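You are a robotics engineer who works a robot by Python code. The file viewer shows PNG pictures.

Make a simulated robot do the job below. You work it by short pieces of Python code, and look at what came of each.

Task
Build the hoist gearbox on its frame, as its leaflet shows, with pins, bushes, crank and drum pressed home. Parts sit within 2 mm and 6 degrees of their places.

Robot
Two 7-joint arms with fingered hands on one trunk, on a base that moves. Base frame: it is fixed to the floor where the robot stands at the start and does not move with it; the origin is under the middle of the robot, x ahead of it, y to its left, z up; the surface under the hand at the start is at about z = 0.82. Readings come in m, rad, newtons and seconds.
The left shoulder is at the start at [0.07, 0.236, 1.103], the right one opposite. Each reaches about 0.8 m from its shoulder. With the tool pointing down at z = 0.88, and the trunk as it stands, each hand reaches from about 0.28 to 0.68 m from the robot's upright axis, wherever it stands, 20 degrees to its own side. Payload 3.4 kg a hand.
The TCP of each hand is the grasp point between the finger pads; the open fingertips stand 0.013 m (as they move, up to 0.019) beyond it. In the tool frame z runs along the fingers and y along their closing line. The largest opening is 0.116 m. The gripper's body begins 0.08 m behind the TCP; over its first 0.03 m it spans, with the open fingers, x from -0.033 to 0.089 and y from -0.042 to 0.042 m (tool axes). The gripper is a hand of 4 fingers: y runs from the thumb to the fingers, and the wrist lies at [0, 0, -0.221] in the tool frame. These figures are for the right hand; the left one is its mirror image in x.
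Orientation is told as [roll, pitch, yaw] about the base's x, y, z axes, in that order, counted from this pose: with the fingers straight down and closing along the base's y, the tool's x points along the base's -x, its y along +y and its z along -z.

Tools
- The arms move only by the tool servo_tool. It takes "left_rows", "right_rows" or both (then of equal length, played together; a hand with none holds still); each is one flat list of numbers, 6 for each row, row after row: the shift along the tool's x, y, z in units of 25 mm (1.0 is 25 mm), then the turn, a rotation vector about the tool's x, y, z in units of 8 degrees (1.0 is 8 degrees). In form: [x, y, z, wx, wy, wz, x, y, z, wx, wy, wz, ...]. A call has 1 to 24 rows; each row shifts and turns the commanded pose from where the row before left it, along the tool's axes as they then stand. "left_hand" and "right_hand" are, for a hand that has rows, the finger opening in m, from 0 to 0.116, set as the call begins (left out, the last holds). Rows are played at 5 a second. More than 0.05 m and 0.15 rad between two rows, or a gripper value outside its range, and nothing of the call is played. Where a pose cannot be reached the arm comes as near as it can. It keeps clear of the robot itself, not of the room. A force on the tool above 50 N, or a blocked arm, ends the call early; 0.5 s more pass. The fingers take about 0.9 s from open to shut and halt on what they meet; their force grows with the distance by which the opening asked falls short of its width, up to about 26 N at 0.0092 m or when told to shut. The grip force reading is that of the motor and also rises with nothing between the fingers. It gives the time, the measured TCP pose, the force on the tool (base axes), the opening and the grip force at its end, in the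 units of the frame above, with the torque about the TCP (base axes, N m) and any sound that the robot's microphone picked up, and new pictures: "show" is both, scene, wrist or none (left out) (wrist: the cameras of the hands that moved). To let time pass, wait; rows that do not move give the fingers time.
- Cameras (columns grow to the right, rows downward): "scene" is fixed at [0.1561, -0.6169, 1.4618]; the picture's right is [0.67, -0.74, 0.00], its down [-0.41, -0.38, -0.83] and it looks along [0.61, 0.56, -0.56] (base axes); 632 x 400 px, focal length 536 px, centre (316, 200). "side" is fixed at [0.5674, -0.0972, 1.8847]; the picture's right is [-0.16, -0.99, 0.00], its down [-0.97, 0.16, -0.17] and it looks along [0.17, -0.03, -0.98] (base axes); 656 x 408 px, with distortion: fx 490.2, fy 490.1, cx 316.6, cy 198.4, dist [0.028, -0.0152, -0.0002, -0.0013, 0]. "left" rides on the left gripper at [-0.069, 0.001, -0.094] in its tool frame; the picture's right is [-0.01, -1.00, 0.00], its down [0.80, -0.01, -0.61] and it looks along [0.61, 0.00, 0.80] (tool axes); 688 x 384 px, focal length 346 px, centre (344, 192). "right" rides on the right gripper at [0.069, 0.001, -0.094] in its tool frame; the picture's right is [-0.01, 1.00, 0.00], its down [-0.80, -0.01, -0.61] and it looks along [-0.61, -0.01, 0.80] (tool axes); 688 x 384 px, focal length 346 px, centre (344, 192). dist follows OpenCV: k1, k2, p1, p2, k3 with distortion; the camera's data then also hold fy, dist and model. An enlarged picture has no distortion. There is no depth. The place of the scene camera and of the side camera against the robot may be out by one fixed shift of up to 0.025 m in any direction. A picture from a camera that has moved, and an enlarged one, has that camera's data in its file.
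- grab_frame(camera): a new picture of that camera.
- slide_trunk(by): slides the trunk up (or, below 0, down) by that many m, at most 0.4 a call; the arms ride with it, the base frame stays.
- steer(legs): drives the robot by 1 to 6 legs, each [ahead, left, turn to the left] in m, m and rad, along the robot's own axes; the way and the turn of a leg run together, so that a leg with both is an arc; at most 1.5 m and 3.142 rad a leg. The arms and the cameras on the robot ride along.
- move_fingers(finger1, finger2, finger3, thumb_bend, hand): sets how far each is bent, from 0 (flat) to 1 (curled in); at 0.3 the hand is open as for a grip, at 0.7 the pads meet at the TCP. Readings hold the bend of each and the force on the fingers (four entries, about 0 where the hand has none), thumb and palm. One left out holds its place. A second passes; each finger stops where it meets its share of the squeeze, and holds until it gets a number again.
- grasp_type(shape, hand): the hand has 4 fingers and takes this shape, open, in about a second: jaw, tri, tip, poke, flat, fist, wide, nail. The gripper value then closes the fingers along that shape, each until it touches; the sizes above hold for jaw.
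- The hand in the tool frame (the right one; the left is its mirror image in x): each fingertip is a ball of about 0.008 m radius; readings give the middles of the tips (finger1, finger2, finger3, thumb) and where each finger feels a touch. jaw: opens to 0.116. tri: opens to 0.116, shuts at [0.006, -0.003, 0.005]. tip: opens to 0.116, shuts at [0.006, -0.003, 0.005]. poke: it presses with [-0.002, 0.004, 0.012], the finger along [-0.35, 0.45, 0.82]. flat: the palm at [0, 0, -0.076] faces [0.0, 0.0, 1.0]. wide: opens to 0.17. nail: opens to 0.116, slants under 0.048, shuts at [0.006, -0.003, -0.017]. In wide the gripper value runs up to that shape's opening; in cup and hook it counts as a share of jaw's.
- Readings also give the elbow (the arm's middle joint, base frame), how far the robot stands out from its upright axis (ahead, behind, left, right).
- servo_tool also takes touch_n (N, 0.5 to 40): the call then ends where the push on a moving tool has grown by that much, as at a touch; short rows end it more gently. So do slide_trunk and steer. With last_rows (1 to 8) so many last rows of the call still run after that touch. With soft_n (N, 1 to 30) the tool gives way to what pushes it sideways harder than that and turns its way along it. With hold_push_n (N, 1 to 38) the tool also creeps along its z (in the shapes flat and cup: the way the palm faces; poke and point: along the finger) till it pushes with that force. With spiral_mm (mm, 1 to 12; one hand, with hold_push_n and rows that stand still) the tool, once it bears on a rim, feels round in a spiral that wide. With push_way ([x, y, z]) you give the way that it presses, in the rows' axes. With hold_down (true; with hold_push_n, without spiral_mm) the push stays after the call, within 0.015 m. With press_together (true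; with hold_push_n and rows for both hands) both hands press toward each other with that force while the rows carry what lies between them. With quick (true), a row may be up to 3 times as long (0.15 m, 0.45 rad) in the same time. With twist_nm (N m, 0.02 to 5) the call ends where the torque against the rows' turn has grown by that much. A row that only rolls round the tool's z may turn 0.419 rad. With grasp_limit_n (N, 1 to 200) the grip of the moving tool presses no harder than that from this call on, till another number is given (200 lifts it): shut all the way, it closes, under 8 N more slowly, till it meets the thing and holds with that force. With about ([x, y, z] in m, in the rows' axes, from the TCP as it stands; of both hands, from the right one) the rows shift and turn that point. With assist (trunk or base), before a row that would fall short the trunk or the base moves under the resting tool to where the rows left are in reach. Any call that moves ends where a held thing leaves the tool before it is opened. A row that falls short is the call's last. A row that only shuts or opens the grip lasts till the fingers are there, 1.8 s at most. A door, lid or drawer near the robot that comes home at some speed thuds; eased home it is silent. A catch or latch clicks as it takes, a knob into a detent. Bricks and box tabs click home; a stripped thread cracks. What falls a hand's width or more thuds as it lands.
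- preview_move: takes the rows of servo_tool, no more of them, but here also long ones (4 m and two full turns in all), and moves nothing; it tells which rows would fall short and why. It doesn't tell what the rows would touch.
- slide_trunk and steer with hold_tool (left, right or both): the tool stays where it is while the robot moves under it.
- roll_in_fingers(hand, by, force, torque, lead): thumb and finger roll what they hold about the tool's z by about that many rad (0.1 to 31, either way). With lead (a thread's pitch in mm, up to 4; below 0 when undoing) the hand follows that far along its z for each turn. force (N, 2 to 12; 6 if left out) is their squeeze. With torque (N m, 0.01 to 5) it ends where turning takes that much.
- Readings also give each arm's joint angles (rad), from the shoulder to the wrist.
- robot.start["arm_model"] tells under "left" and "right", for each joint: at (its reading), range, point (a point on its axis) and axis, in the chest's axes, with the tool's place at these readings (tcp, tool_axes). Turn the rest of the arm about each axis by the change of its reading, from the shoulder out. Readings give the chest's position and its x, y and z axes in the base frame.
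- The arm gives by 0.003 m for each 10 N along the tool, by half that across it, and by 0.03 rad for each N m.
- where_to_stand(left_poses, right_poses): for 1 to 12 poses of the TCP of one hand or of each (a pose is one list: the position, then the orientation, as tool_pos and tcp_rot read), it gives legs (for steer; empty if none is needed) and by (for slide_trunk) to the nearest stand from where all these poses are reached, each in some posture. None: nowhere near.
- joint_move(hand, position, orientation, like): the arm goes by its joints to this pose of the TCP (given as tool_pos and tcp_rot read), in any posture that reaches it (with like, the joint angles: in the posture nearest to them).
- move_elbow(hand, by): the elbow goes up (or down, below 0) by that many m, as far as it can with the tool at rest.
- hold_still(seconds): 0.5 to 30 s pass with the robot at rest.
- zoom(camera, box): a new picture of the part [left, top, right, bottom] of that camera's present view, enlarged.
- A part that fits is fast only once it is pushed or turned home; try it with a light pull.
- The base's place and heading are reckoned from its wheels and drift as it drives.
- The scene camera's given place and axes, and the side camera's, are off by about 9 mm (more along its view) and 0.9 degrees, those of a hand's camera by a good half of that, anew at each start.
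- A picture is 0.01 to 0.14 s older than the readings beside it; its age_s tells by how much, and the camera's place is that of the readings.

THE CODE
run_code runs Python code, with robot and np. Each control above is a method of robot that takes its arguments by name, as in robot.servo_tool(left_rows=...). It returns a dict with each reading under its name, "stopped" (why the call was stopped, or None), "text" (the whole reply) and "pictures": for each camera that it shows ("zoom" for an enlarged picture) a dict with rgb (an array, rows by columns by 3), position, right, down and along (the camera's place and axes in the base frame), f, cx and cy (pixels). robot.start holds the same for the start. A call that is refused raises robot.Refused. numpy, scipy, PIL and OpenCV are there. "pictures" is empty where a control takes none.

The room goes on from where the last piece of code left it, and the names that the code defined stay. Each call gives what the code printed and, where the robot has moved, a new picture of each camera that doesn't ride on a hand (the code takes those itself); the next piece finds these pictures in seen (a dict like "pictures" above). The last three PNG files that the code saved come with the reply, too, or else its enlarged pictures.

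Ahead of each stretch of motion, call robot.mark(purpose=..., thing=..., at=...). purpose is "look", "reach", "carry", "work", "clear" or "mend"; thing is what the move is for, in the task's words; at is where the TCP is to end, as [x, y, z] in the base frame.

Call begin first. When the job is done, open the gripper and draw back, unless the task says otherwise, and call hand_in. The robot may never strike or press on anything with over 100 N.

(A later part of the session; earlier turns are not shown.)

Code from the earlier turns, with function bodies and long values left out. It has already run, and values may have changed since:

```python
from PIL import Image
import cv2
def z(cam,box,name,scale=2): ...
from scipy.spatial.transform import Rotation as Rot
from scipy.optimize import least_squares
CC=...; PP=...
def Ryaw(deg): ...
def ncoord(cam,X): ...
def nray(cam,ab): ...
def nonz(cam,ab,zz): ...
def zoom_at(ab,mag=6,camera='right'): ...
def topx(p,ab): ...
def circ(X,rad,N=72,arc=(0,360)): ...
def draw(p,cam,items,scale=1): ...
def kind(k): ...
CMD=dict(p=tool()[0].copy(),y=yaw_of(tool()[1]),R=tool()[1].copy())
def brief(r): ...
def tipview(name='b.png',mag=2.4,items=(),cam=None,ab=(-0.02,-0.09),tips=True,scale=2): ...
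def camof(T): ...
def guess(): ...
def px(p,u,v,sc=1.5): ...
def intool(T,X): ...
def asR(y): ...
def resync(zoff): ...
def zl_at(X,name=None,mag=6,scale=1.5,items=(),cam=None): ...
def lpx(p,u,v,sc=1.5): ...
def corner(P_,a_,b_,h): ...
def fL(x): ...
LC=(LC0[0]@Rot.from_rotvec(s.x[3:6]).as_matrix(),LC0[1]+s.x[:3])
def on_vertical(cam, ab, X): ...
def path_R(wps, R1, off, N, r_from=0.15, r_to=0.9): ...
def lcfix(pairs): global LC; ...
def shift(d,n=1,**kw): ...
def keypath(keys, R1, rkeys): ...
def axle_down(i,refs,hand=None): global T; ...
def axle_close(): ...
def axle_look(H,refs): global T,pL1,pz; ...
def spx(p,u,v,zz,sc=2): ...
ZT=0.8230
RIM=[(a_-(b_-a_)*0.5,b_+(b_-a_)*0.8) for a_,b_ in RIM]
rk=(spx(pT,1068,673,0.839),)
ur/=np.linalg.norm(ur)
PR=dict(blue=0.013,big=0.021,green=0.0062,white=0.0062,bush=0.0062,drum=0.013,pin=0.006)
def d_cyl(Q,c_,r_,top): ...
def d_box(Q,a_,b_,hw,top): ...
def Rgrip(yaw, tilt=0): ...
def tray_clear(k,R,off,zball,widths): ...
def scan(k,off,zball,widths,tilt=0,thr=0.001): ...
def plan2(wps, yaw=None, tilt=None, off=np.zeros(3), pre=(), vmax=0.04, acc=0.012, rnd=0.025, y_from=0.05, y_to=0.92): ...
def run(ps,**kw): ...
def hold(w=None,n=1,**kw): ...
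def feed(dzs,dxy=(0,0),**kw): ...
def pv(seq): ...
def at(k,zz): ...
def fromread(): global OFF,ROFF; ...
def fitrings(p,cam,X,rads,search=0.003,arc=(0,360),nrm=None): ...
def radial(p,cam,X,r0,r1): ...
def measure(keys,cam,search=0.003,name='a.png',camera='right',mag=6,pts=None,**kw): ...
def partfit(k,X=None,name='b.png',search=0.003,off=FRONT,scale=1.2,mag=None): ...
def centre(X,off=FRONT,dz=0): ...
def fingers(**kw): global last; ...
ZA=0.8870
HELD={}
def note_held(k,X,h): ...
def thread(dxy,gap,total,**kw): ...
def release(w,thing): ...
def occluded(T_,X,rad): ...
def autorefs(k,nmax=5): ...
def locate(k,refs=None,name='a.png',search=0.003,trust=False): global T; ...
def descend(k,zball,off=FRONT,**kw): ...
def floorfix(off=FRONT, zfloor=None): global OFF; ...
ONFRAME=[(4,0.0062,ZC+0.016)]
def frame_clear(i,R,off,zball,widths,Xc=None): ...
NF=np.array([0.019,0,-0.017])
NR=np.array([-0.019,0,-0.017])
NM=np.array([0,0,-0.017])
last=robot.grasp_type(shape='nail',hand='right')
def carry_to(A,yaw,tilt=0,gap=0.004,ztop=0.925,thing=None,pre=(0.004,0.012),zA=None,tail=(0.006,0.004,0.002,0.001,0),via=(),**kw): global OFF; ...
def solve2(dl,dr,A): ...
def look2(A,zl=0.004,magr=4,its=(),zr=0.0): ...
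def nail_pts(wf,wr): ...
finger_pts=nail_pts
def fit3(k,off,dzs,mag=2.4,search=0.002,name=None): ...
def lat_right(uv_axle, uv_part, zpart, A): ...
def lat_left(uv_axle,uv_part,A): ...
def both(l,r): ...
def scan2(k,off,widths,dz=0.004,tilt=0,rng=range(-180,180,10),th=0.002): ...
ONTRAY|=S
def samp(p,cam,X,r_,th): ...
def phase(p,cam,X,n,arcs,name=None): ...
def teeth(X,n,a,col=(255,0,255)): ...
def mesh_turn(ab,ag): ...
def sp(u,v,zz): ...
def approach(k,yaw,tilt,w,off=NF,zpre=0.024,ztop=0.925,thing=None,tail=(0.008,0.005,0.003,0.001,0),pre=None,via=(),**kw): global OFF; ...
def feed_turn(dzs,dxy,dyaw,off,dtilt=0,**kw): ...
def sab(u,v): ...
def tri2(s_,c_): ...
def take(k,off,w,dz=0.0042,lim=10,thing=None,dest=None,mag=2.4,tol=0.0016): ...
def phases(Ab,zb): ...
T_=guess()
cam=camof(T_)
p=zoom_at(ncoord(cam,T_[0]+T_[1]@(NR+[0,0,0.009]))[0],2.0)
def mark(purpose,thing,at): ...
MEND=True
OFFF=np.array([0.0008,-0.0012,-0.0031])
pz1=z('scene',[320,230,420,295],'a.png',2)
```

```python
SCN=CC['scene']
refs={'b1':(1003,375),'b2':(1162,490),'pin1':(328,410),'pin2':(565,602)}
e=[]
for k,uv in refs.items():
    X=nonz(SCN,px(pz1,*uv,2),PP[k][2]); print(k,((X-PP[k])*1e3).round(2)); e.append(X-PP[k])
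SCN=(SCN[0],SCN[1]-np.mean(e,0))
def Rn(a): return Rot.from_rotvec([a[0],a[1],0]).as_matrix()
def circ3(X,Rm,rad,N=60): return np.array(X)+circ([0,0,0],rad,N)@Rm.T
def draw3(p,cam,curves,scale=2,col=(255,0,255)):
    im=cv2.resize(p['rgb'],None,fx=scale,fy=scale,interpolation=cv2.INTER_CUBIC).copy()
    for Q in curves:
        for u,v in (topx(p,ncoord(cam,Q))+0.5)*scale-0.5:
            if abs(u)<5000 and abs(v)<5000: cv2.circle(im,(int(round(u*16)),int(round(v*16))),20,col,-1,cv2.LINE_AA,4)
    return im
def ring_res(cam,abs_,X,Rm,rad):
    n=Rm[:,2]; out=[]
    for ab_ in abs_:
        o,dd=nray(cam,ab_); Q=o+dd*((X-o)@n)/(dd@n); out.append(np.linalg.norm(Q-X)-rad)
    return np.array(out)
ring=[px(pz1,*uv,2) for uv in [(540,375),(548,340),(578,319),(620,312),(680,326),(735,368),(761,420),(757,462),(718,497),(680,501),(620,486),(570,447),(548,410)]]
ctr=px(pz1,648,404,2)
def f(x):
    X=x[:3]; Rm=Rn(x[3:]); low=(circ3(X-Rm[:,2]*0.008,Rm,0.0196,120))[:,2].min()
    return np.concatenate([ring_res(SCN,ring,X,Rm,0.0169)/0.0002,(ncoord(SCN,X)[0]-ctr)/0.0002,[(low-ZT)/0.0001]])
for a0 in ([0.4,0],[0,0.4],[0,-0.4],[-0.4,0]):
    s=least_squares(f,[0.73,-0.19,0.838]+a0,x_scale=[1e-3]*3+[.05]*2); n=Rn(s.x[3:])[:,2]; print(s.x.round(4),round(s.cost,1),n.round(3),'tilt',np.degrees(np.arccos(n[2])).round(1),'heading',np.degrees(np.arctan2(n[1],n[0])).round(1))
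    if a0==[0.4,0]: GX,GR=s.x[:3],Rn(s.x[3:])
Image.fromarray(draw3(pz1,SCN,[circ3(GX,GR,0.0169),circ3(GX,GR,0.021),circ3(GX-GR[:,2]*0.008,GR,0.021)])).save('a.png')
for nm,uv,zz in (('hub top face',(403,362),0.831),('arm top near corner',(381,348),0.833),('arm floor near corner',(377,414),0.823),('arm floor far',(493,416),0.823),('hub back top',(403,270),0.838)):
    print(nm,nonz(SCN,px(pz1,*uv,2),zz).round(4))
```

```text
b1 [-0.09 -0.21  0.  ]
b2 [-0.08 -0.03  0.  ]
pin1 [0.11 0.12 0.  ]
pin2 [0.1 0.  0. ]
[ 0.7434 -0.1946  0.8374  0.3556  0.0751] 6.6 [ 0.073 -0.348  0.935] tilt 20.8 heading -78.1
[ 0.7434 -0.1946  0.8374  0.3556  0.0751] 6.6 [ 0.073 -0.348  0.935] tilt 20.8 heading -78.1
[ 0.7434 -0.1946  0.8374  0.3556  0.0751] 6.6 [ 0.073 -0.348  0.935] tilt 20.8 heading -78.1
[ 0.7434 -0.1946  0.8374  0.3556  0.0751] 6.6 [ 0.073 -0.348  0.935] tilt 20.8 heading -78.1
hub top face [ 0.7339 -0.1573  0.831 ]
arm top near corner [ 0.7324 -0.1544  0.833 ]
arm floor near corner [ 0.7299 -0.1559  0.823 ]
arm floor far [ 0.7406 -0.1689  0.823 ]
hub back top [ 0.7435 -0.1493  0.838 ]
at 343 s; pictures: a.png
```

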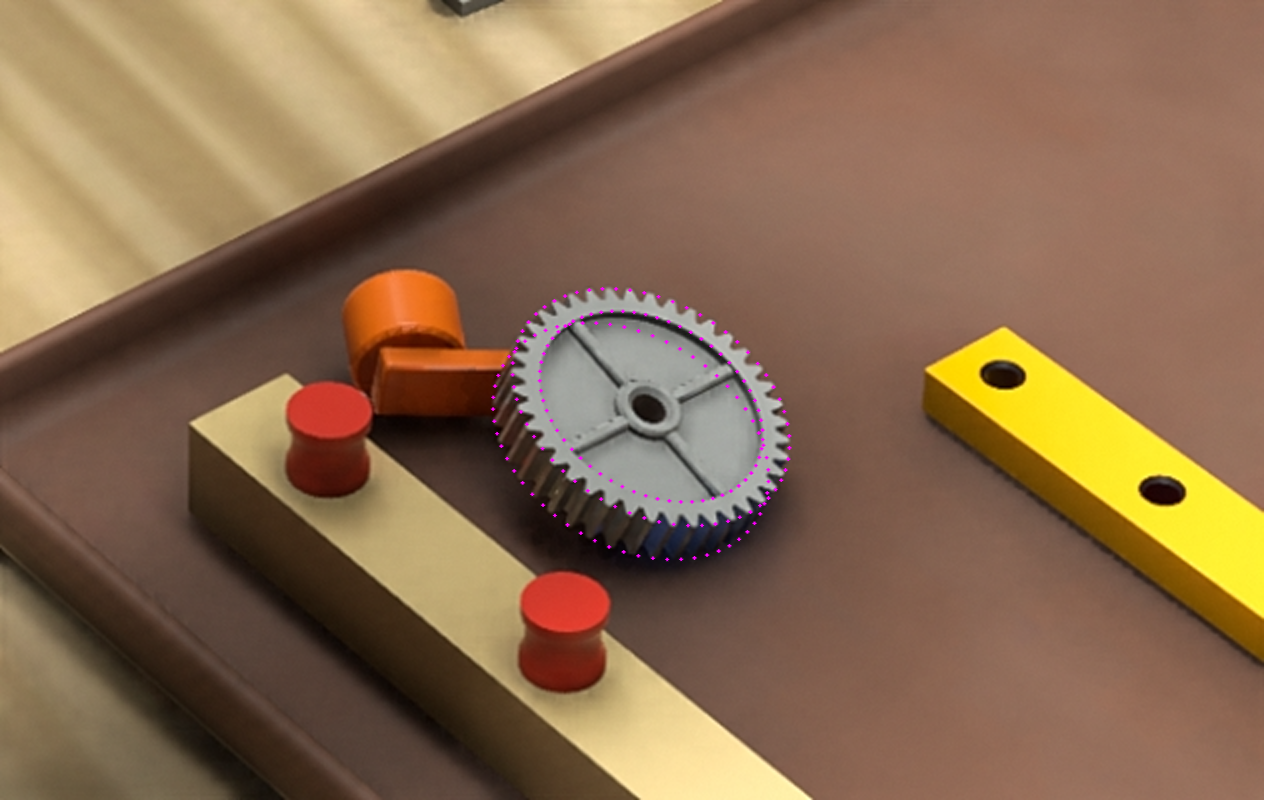

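```python
def d_seg(Q,a,b,r_):
    a=np.array(a);b=np.array(b); k=np.clip((Q-a)@(b-a)/((b-a)@(b-a)),0,1); return np.linalg.norm(Q-(a+k[:,None]*(b-a)),axis=1)-r_
CRK=[((0.7345,-0.1565,0.831),(0.743,-0.149,0.831),0.008),((0.731,-0.153,0.829),(0.750,-0.177,0.829),0.006),((0.746,-0.174,0.828),(0.733,-0.185,0.828),0.004)]
def gen_clear(X,R,off,widths,skip=(),crk=True):
    best=(1,None)
    for wf,wr in widths:
        Q,rr=finger_pts(*((wf,wr) if off[0]>=0 else (wr,wf))); Q=X+(Q-off)@R.T; ds={'floor':Q[:,2]-ZT}
        for j in ONTRAY-{'beam','crank'}-set(skip): ds[j]=d_cyl(Q,PP[j],PR[kind(j)],PP[j][2])
        if 'beam' in ONTRAY: u=(PP['b6']-PP['b1'])/20; ds['beam']=d_box(Q,PP['b1']-u,PP['b6']+u,0.008,0.8315)
        if crk:
            for i,c in enumerate(CRK): ds['crank%d'%i]=d_seg(Q,*c)
        ds['rack']=d_box(Q,rk[0],rk[0]+ur*0.29,0.009,0.839)
        for i,(a_,b_) in enumerate(RIM): ds['rim%d'%i]=np.minimum(d_box(Q,a_,b_,0.004,0.835),d_box(Q,a_,b_,0.008,0.825))
        for j,dv in ds.items():
            v=(dv-rr).min()
            if v<best[0]: best=(v,j)
    return best
for nm,off,W in (('4',NM,[(0.027,0.027),(0.015,0.015)]),('pair',NF,[(0.0375,0.0375),(0.026,0.008)])):
    out=[(y,)+gen_clear(GX+GR[:,2]*0.0045,GR@Ryaw(y),off,W) for y in range(-180,180,6)]
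    print(nm,' '.join('%d:%.1f(%s)'%(y,c*1e3,j) for y,c,j in out if c>-0.001))
```

```text
4 -180:1.4(floor) -174:1.2(beam) -168:0.5(beam) -162:0.4(beam) -156:1.3(beam) -150:0.9(floor) -144:0.5(floor) -138:0.3(floor) -132:-0.0(floor) -126:-0.3(floor) -120:-0.4(floor) -114:-0.4(floor) -108:-0.3(floor) -72:1.3(floor) -66:0.7(floor) -60:0.3(floor) -30:-0.2(floor) -24:-0.0(floor) -18:0.3(floor) -12:0.5(floor) -6:0.9(floor) 0:1.4(floor) 6:1.2(beam) 12:0.5(beam) 18:0.4(beam) 24:1.3(beam) 30:0.9(floor) 36:0.5(floor) 42:0.3(floor) 48:-0.0(floor) 54:-0.3(floor) 60:-0.4(floor) 66:-0.4(floor) 72:-0.3(floor) 108:1.3(floor) 114:0.7(floor) 120:0.3(floor) 150:-0.2(floor) 156:-0.0(floor) 162:0.3(floor) 168:0.5(floor) 174:0.9(floor)
pair 24:-0.4(beam) 30:0.7(beam) 36:0.3(beam) 42:0.4(beam) 48:1.0(beam) 54:1.2(beam) 60:2.1(beam) 66:2.9(beam) 72:4.6(beam) 78:5.2(rack) 84:4.3(rack) 90:3.4(rack) 96:1.1(pin2)
at 343 s; pictures: none, as the robot has not moved
```

```python
from scipy.spatial.transform import Slerp
CMD['W']=np.zeros(3)
def RW(W): return Rot.from_rotvec(W).as_matrix()
def plan3(wps,yaw,tilt,W,off,pre=(),predir=(0,0,1),vmax=0.04,acc=0.008,rnd=0.025,y_from=0.05,y_to=0.88,tail=(),taildir=(0,0,-1),dmax=8.0):
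    X0=CMD['p']+CMD['R']@off; y0,t0,W0=CMD['y'],CMD['t'],CMD['W']; W=np.array(W,float); predir=np.array(predir,float)
    out=[(CMD['p']+predir*dz,CMD['R'],y0,t0) for dz in pre]
    if len(pre): X0=X0+predir*pre[-1]
    pts=[X0]
    for w in wps:
        if np.linalg.norm(np.array(w)-pts[-1])>1e-4: pts.append(np.array(w,float))
    dense=[pts[0]]
    for i in range(1,len(pts)-1):
        a_,b_,c_=pts[i-1],pts[i],pts[i+1]; rr=min(rnd,0.6*np.linalg.norm(b_-a_) if i==1 else 0.5*np.linalg.norm(b_-a_),0.5*np.linalg.norm(c_-b_))
        u=b_+(a_-b_)/np.linalg.norm(a_-b_)*rr; w=b_+(c_-b_)/np.linalg.norm(c_-b_)*rr
        dense+=[(1-k)**2*u+2*k*(1-k)*b_+k*k*w for k in np.linspace(0,1,12)]
    dense=np.array(dense+[pts[-1]]); sl=np.concatenate([[0],np.cumsum(np.linalg.norm(np.diff(dense,axis=0),axis=1)+1e-12)]); L=sl[-1]
    Rf=lambda k: RW(W0+(W-W0)*k)@Rgrip(y0+(yaw-y0)*k,t0+(tilt-t0)*k)
    ang=sum(np.degrees(Rot.from_matrix(Rf(k/40).T@Rf((k+1)/40)).magnitude()) for k in range(40))*1.04
    for N in range(1,120):
        w=np.array([min(vmax,acc*(i+1+(1 if len(pre) else 0)),acc*(N-i)) for i in range(N)])
        if w.sum()<L: continue
        f=np.cumsum(w)/w.sum(); fy=np.clip((f-y_from)/(y_to-y_from),0,1)
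        if np.abs(np.diff(np.concatenate([[0],fy]))).max()*ang<=dmax: break
    for k,k2 in zip(f,fy):
        R=Rf(k2); out.append((np.array([np.interp(k*L,sl,dense[:,j]) for j in range(3)])-R@off,R,y0+(yaw-y0)*k2,t0+(tilt-t0)*k2))
    q,R,y,t_=out[-1]
    return out+[(q+np.array(taildir)*dd,R,y,t_) for dd in np.cumsum(tail)]
GW=Rot.from_matrix(GR).as_rotvec(); gn=GR[:,2]
OFFT=np.array([-0.0018,-0.0008,-0.003]); tail=(0.008,0.005,0.003,0.001,0)
X=GX+gn*0.026-OFFT; X0=CMD['p']+CMD['R']@NM; Xs=X+gn*sum(tail)
ps=plan3([[X0[0],X0[1],0.93],[Xs[0],Xs[1]-0.004,0.915],Xs],2,0,GW,NM,pre=(0.005,),tail=tail,taildir=-gn)
run(ps,preview=True)
mark('reach','big gear',GX+gn*0.0045-GR@Ryaw(2)@NM)
OFF=OFFT.copy(); run(ps,hand=0.028,grasp_limit_n=13); CMD['W']=GW; fromread()
T_=guess(); cam=camof(T_); pg=zoom_at(ncoord(cam,GX)[0],1.9)
Image.fromarray(draw3(pg,cam,[circ3(GX,GR,0.0169),circ3(GX,GR,0.021),circ3(GX,GR,0.00335)])).save('a.png')
tipview('b.png',mag=1,cam=cam,ab=(0,0),tips=False,items=[(PP[k],r_,(255,0,255)) for k,r_ in (('b1',.0033),('b2',.0033),('pin1',.006),('pin2',.006),('drum',.013))]);
```

```text
18 rows: every row is in reach
clock: 346.5 ; tool_pos: [0.7424, -0.1988, 0.8465] ; tcp_rot: [0.358, 0.063, 0.044] ; force: [-0.1, -1.0, 0.6] ; moment: [0.01, 0.02, -0.01] ; width: 0.0284 ; grasp_force: 0.2 ; finger forces: [0.1, 0.0, 0.1, 0.1, 0.0, 0.1] ; fingertips: [[0.0193, 0.0217, -0.0177], [-0.0186, 0.0218, -0.0168], [-0.0188, -0.0222, -0.0169], [0.0189, -0.0223, -0.0181]] ; joint angles: [1.164, 1.936, -1.426, 1.946, 1.965, -1.138, -1.005] ; right joints allow a turn about the tool's z of: [4.014, -1.92]
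meas-cmd [-3.5 -1.8 -2.4] [-0.  2. -2.]
at 347 s; pictures: scene, side, a.png, b.png
```

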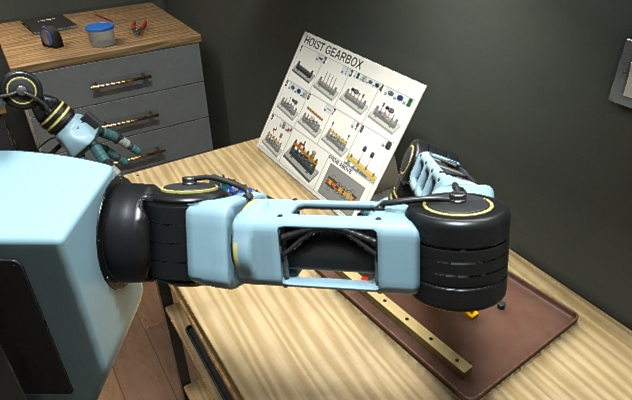

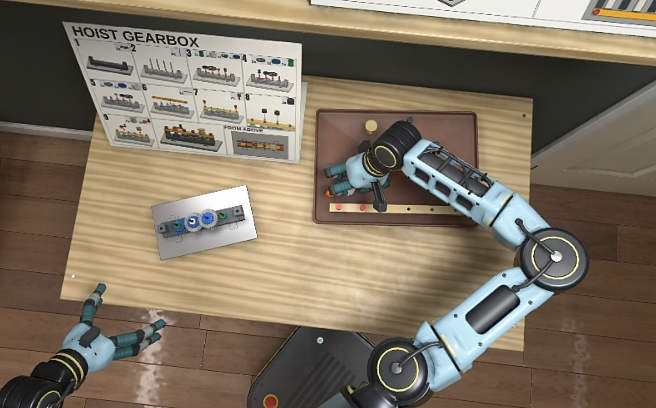

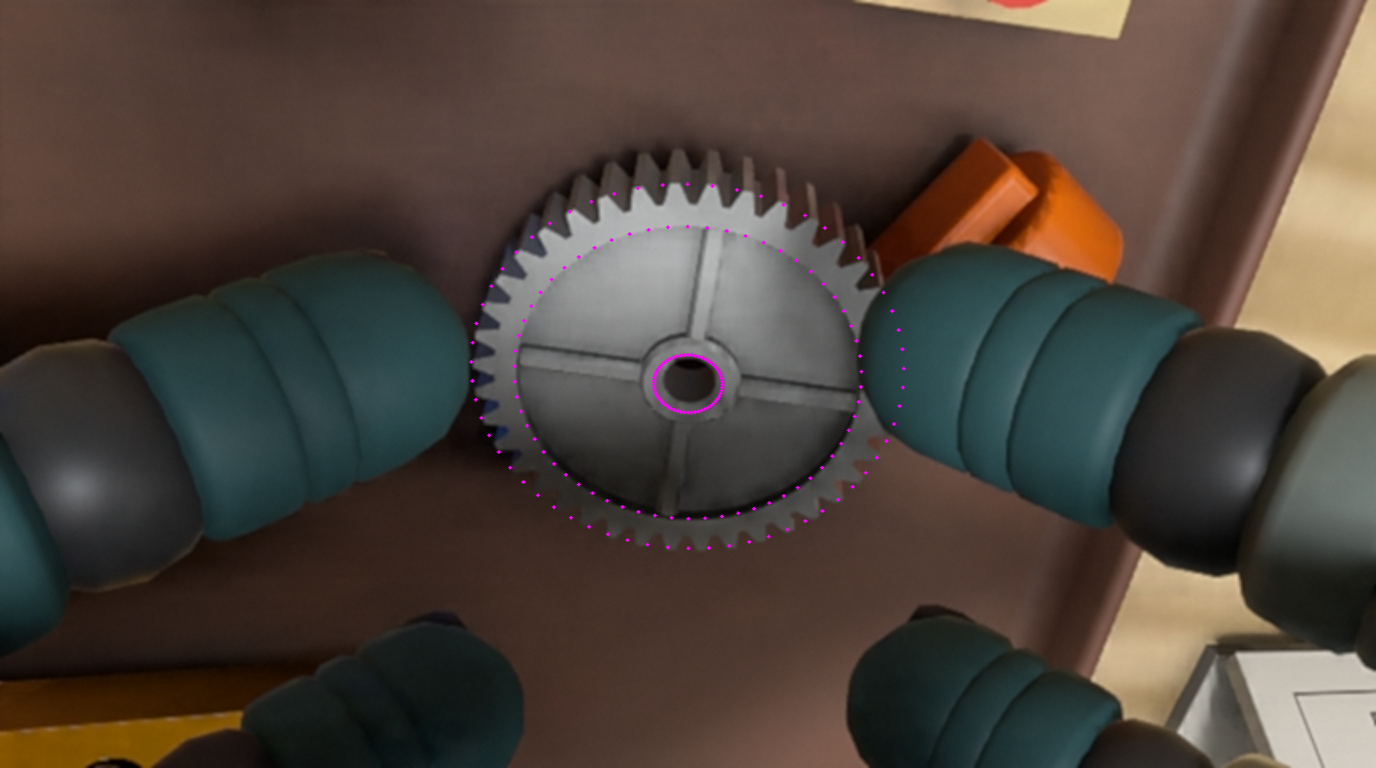

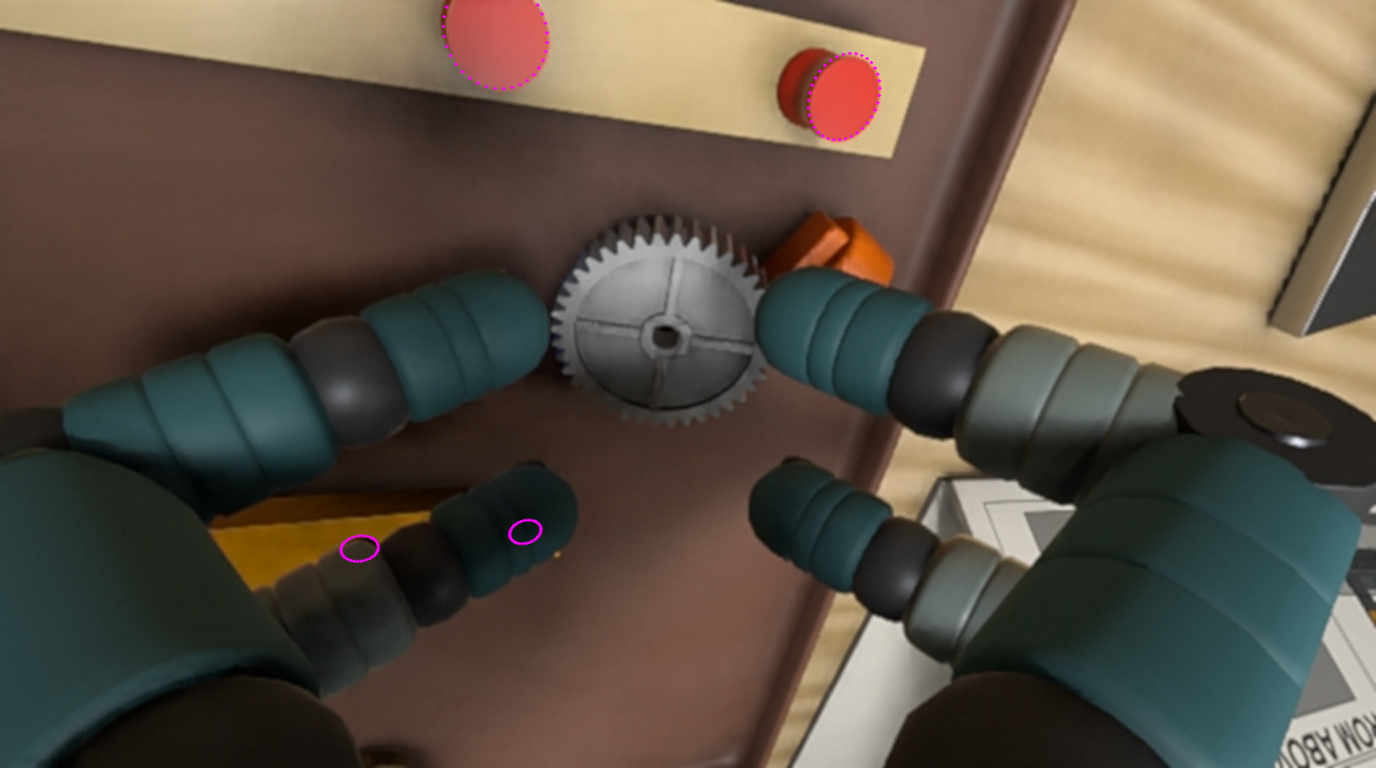

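```python
T_=guess(); dd=GX+gn*0.0046+np.array([-0.0002,0.0002,0])-(T_[0]+T_[1]@NM); print(dd*1e3)
fr=[0.22,0.44,0.66,0.85,0.95,1]
run([(CMD['p']+dd*f_,CMD['R'],CMD['y'],CMD['t']) for f_ in fr],touch_n=3)
T_=guess(); cam=camof(T_); pg=zoom_at(ncoord(cam,GX)[0],1.7)
Image.fromarray(draw3(pg,cam,[circ3(GX,GR,0.0169),circ3(GX,GR,0.00335)])).save('a.png')
```

```text
[ -0.93989165   8.00327005 -20.43219059]
clock: 348.4 ; tool_pos: [0.7412, -0.1906, 0.8254] ; tcp_rot: [0.358, 0.063, 0.044] ; force: [0.7, -0.2, 0.8] ; moment: [-0.03, 0.02, 0.0] ; width: 0.0284 ; grasp_force: 0.1 ; finger forces: [0.0, 0.0, 0.0, 0.0, 0.1, 0.0] ; fingertips: [[0.0193, 0.0217, -0.0177], [-0.0186, 0.0218, -0.0168], [-0.0188, -0.0222, -0.0169], [0.0189, -0.0223, -0.0181]] ; joint angles: [1.14, 1.901, -1.463, 1.944, 1.943, -1.073, -0.993] ; right joints allow a turn about the tool's z of: [4.014, -1.92]
meas-cmd [-3.7 -1.7 -3. ] [-0.  2. -2.]
at 348 s; pictures: scene, side, a.png
```

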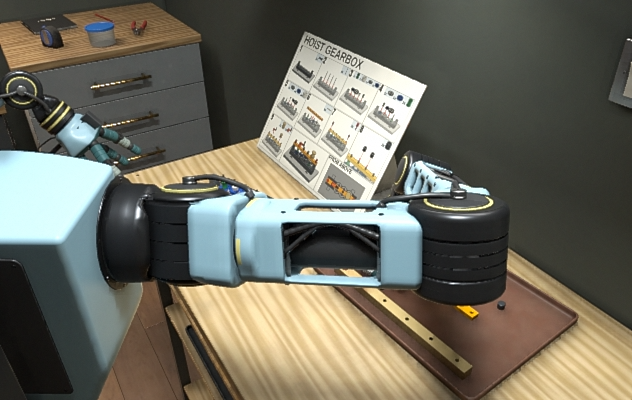

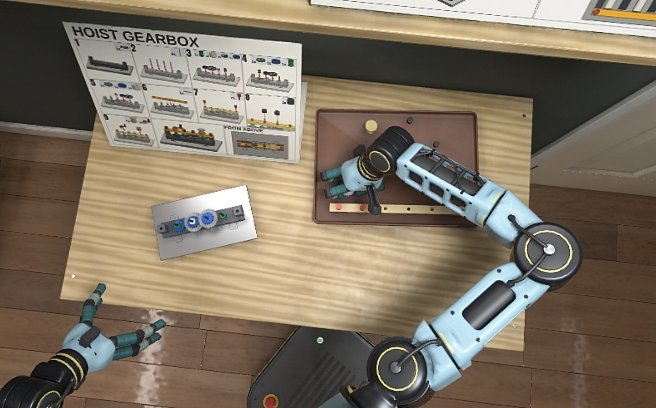

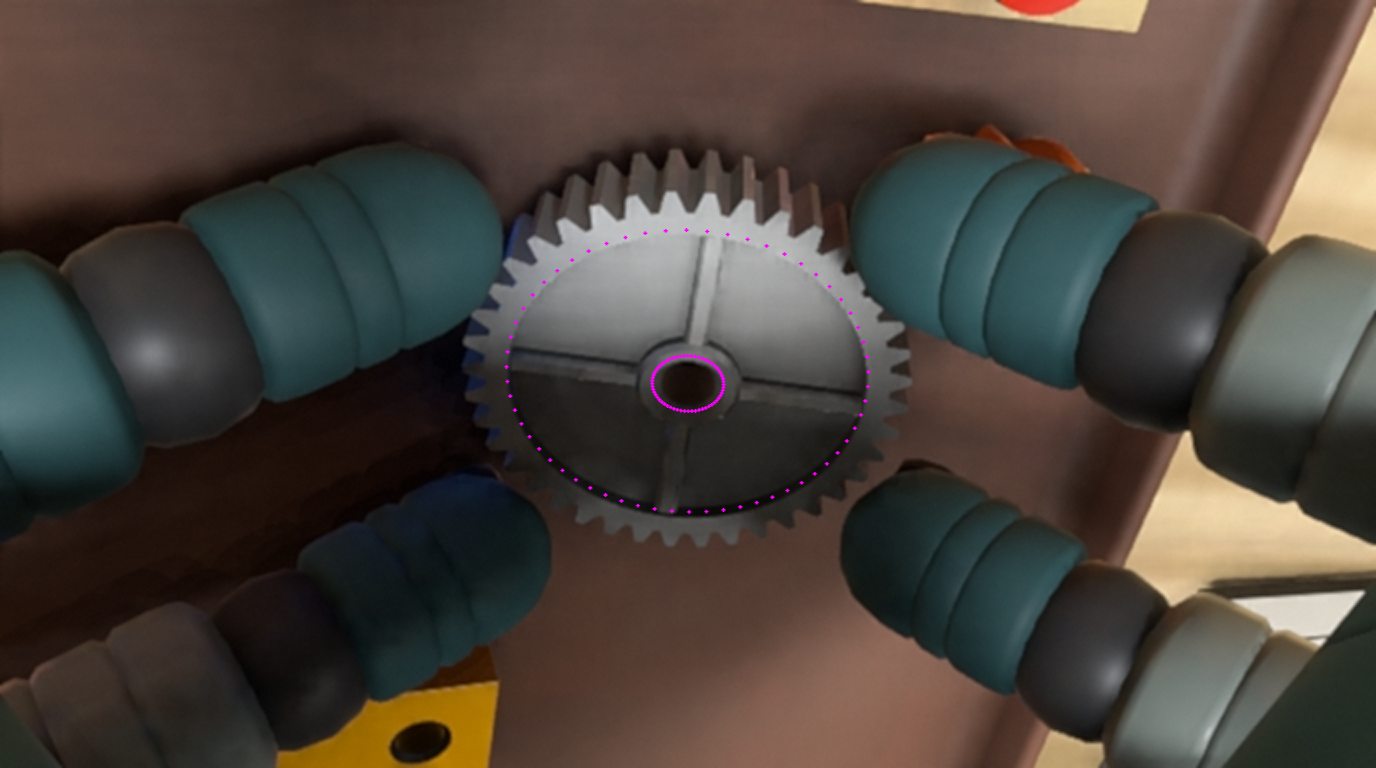

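```python
hold(0.008,n=4,grasp_limit_n=13)
mark('carry','big gear',[0.7245,0.0732,0.862])
run([(CMD['p']+gn*f_,CMD['R'],CMD['y'],CMD['t']) for f_ in (0.002,0.006,0.012,0.016)])
T_=guess(); cam=camof(T_); Xh=T_[0]+T_[1]@np.array([0,-0.0003,-0.0128]); pg=zoom_at(ncoord(cam,Xh)[0],1.7)
Image.fromarray(draw3(pg,cam,[circ3(Xh,T_[1],0.0169),circ3(Xh,T_[1],0.00335),circ3(Xh+T_[1][:,2]*0.008,T_[1],0.021)])).save('a.png')
```

```text
clock: 350.0 ; tool_pos: [0.7411, -0.1907, 0.8257] ; tcp_rot: [0.356, 0.064, 0.044] ; force: [-0.4, -0.5, 0.4] ; mean force: [0.08, -0.24, 0.73] ; moment: [0.01, 0.04, -0.04] ; width: 0.0154 ; grasp_force: 13.5 ; finger forces: [13.0, 13.9, 12.8, 0.0, 13.6, 0.0] ; fingertips: [[0.019, 0.0164, -0.017], [-0.0189, 0.0162, -0.0175], [-0.019, -0.0159, -0.0158], [0.0193, -0.0147, -0.0173]] ; touch: [[0.0145, 0.0143, -0.0087], [-0.0133, 0.0138, -0.0092], [-0.0145, -0.0132, -0.0087], [0.0133, -0.012, -0.0092]] ; joint angles: [1.14, 1.901, -1.461, 1.944, 1.943, -1.073, -0.993] ; right joints allow a turn about the tool's z of: [4.014, -1.92]
meas-cmd [-3.8 -1.8 -2.7] [-3.  3. -2.]
clock: 351.3 ; tool_pos: [0.7426, -0.1962, 0.84] ; tcp_rot: [0.358, 0.063, 0.046] ; force: [0.3, -0.6, 0.1] ; moment: [0.0, 0.01, 0.04] ; width: 0.0153 ; grasp_force: 12.9 ; finger forces: [14.4, 14.2, 14.0, 0.1, 14.5, 0.0] ; fingertips: [[0.019, 0.0164, -0.017], [-0.0189, 0.0162, -0.0175], [-0.019, -0.0159, -0.0158], [0.0192, -0.0153, -0.0179]] ; touch: [[0.0133, 0.014, -0.009], [-0.0147, 0.0132, -0.0093], [-0.0139, -0.0125, -0.008], [0.0142, -0.0131, -0.0086]] ; joint angles: [1.15, 1.923, -1.433, 1.944, 1.96, -1.115, -1.002] ; right joints allow a turn about the tool's z of: [4.014, -1.92]
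meas-cmd [-3.5 -1.7 -3.4] [-0.  2.  0.]
at 351 s; pictures: scene, side, a.png
```

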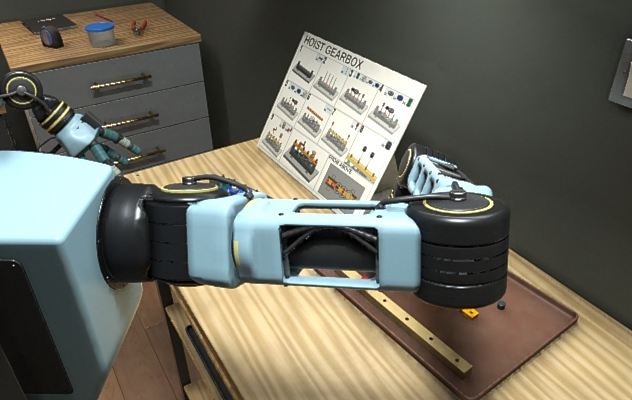

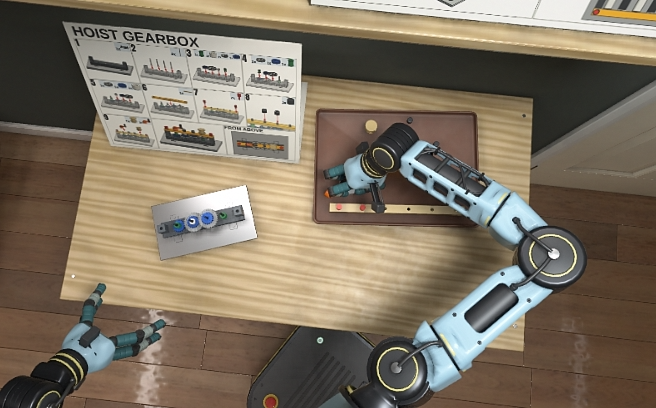

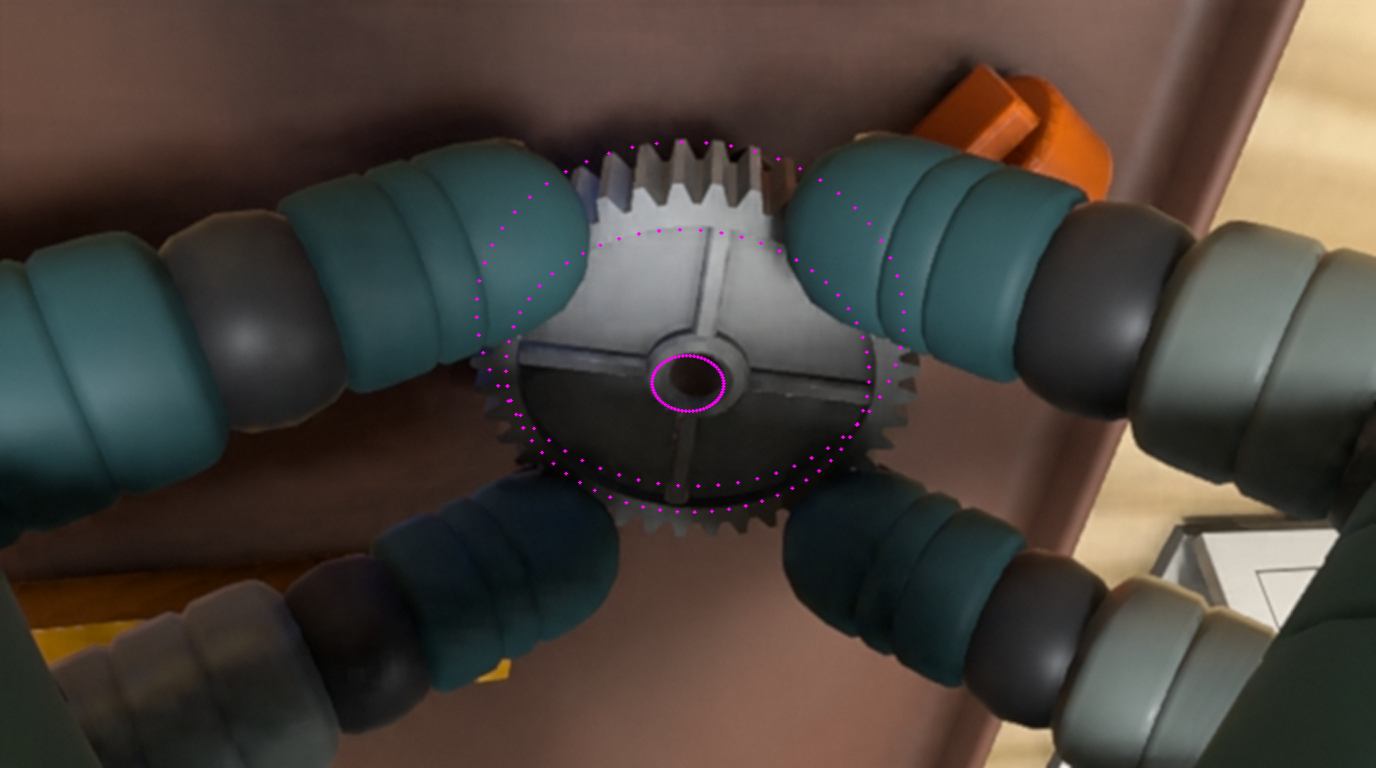

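```python
def carry3(Xtop,yaw,tilt=0,W=(0,0,0),ztop=0.925,thing=None,pre=(0.005,),tail=(0.006,0.004,0.002,0.001,0),via=(),dest=None,**kw):
    global OFF
    off=HELD['top']; X=np.array(Xtop)-OFFF; X0=CMD['p']+CMD['R']@off; s=sum(tail)
    mark('carry',thing or HELD['k'],np.array(Xtop)-RW(W)@Rgrip(yaw,tilt)@off-[0,0,0.012] if dest is None else dest)
    zt=max(ztop,X[2]+s+0.012)
    ps=plan3([[X0[0],X0[1],zt]]+[[v[0],v[1],zt] for v in via]+[[X[0],X[1],zt],X+[0,0,s]],yaw,tilt,W,off,pre=pre,tail=tail,**kw)
    print(len(ps),'rows'); OFF=OFFF.copy(); run(ps); CMD['W']=np.array(W,float); fromread(); print('OFF',(OFF*1e3).round(2))
HELD.update(k='big2',top=np.array([0.0,0.0005,-0.0123]),h=0.008)
OFFF=np.array([0.0003,-0.0008,-0.0033])
carry3(at('A4',ZA+0.005+0.008),3,thing='big gear')
look2('A4',magr=1.7,zl=0.004)
```

```text
18 rows
clock: 355.4 ; tool_pos: [0.7213, 0.0728, 0.8865] ; tcp_rot: [0.004, 0.003, 0.048] ; force: [0.5, 0.6, 0.4] ; moment: [0.02, 0.0, 0.01] ; width: 0.0145 ; grasp_force: 12.7 ; finger forces: [14.3, 13.6, 14.3, 0.0, 13.6, 0.0] ; fingertips: [[0.019, 0.0164, -0.017], [-0.0189, 0.0162, -0.0175], [-0.0193, -0.0142, -0.0175], [0.019, -0.0144, -0.0177]] ; touch: [[0.0137, 0.0142, -0.0091], [-0.0146, 0.014, -0.0096], [-0.0141, -0.0138, -0.0094], [0.0145, -0.0121, -0.009]] ; joint angles: [1.316, 0.878, -1.237, 1.693, 1.428, -1.719, -0.134] ; right joints allow a turn about the tool's z of: [3.142, -2.793]
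meas-cmd [-3.  -0.7 -4.5] [ 4.  3. -4.]
OFF [-1.61 -0.41 -4.1 ]
at 355 s; pictures: scene, side, a.png, b.png
```

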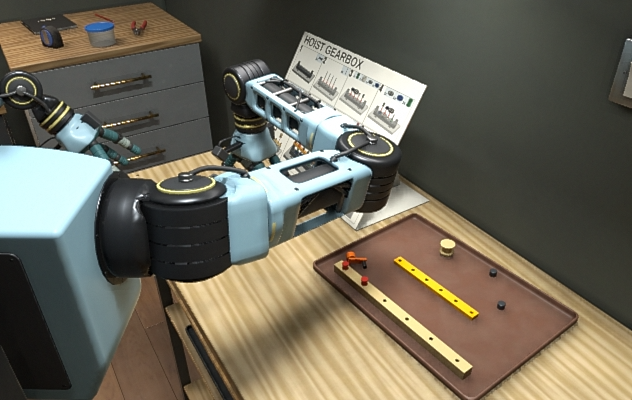

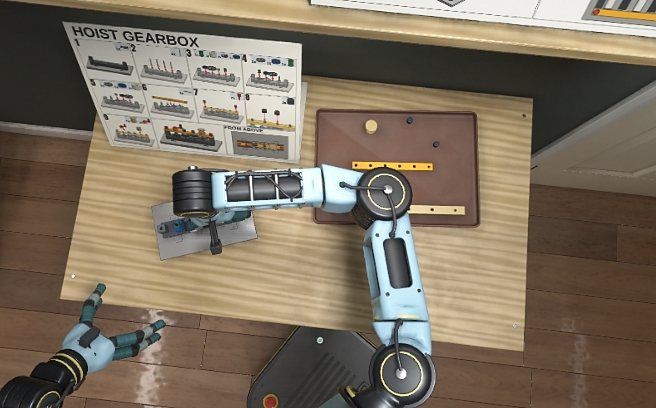

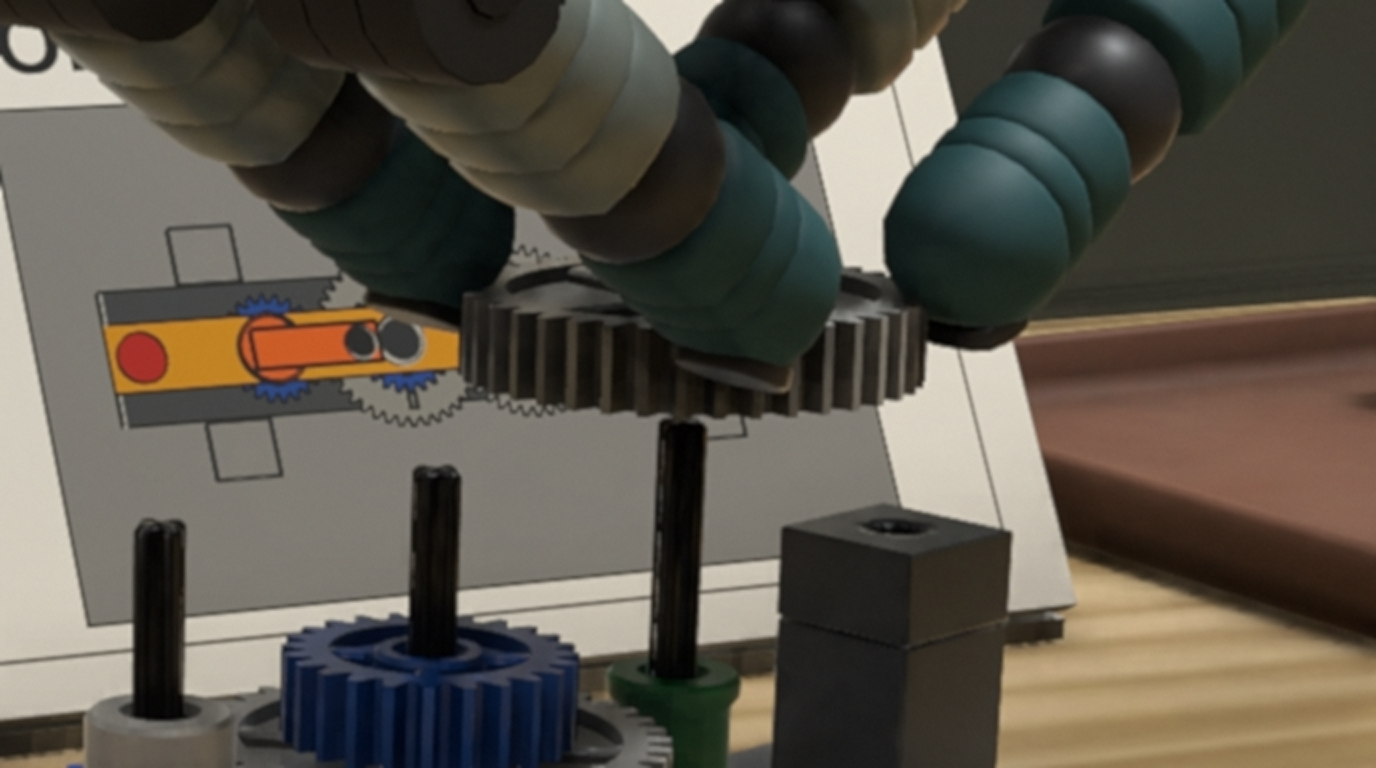

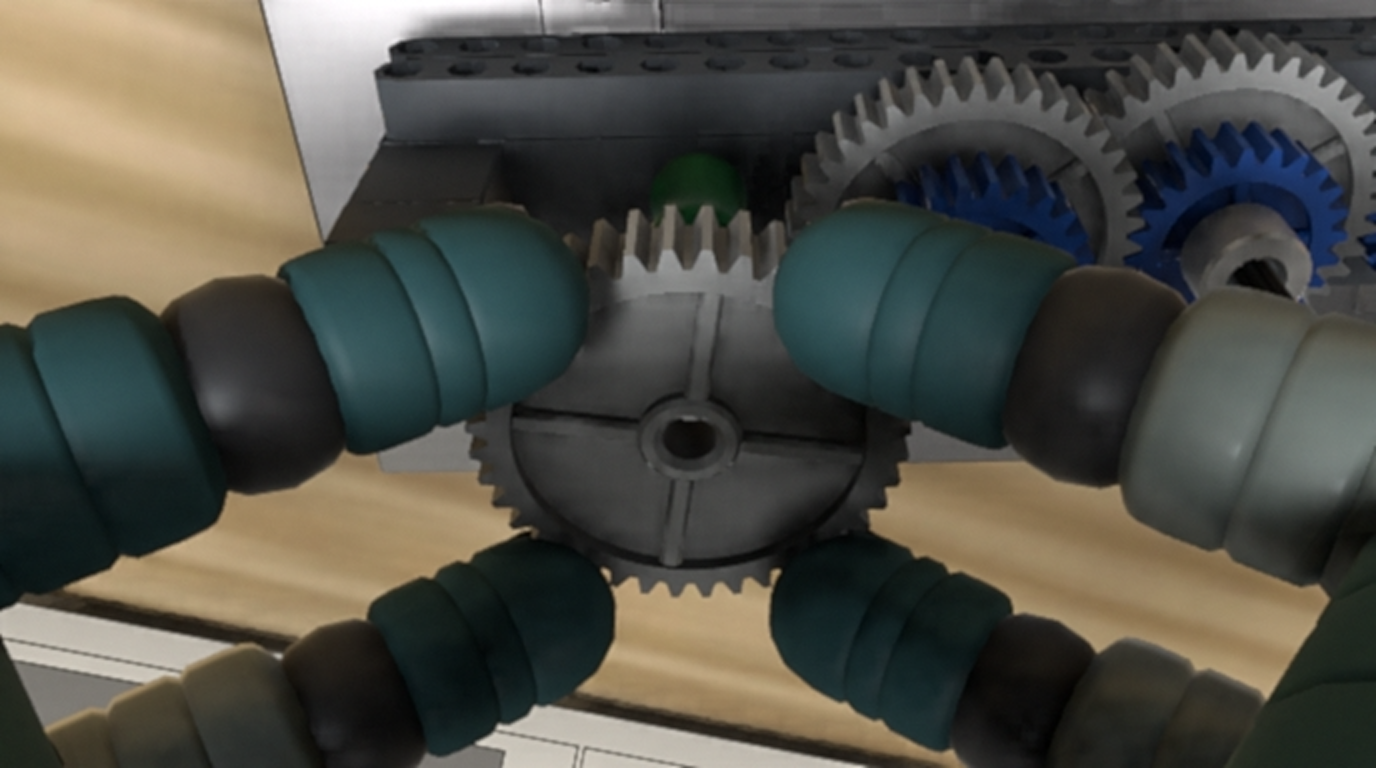

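```python
l=lat_left((681.5,430),(692.5,377),'A4'); r=lat_right((699,198),(689,438),0.8997,'A4'); d=both(l,r)
T_=guess(); cam=camof(T_); Xg=nonz(cam,px(look2.r,689,438,2),0.8997); y=CMD['y']
ag=phase(look2.r,cam,Xg,40,[(y-18,y+18),(y+162,y+198)])
Xb=at('A3',0.8717)+np.array([0.00035,0.00035,0]); pb=zl_at(Xb); ab=phase(pb,LC,Xb,24,[(100,190),(-80,10)])
Image.fromarray(draw(pb,LC,teeth(Xb,24,ab),2)[::-1,::-1]).save('c.png')
dy=mesh_turn(ab,ag); print('turn',dy)
if np.linalg.norm(d)<0.0016:
    feed_turn([0.0018,0.0013,0.0006]+[0.0008]*5+[0.002,0.004,0.004,0.004,0.003,0.0013,0.0005],d,dy,intool(T_,Xg),touch_n=3)
    look2('A4',zl=-0.014,magr=1.7,zr=-0.014)
```

```text
left: axle z 0.8867 side -0.42 ; part z 0.8916 side 0.39 ; gap 4.93
want left -0.81 right 0.10
dxy [1.04 0.08]
tooth at -3.19 deg (mod 9) amp 29.1
tooth at 2.44 deg (mod 15) amp 14.0
turn 1.8478528387105058
clock: 358.7 ; tool_pos: [0.7228, 0.0714, 0.8626] ; tcp_rot: [-0.004, 0.002, 0.081] ; force: [0.2, 0.2, -0.3] ; moment: [-0.04, -0.02, 0.02] ; width: 0.0144 ; grasp_force: 12.9 ; finger forces: [14.8, 13.9, 14.7, 0.0, 14.1, 0.1] ; fingertips: [[0.019, 0.0164, -0.017], [-0.0189, 0.0162, -0.0175], [-0.0193, -0.0142, -0.0175], [0.0194, -0.0144, -0.0178]] ; touch: [[0.0145, 0.0137, -0.0084], [-0.014, 0.0144, -0.0084], [-0.014, -0.0132, -0.0082], [0.0137, -0.0123, -0.0089]] ; joint angles: [1.272, 0.876, -1.257, 1.684, 1.389, -1.672, -0.176] ; right joints allow a turn about the tool's z of: [3.142, -2.793]
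meas-cmd [-2.5 -2.2 -1.9] [-4.  2. -4.]
at 359 s; pictures: scene, side, c.png, a.png, b.png
```

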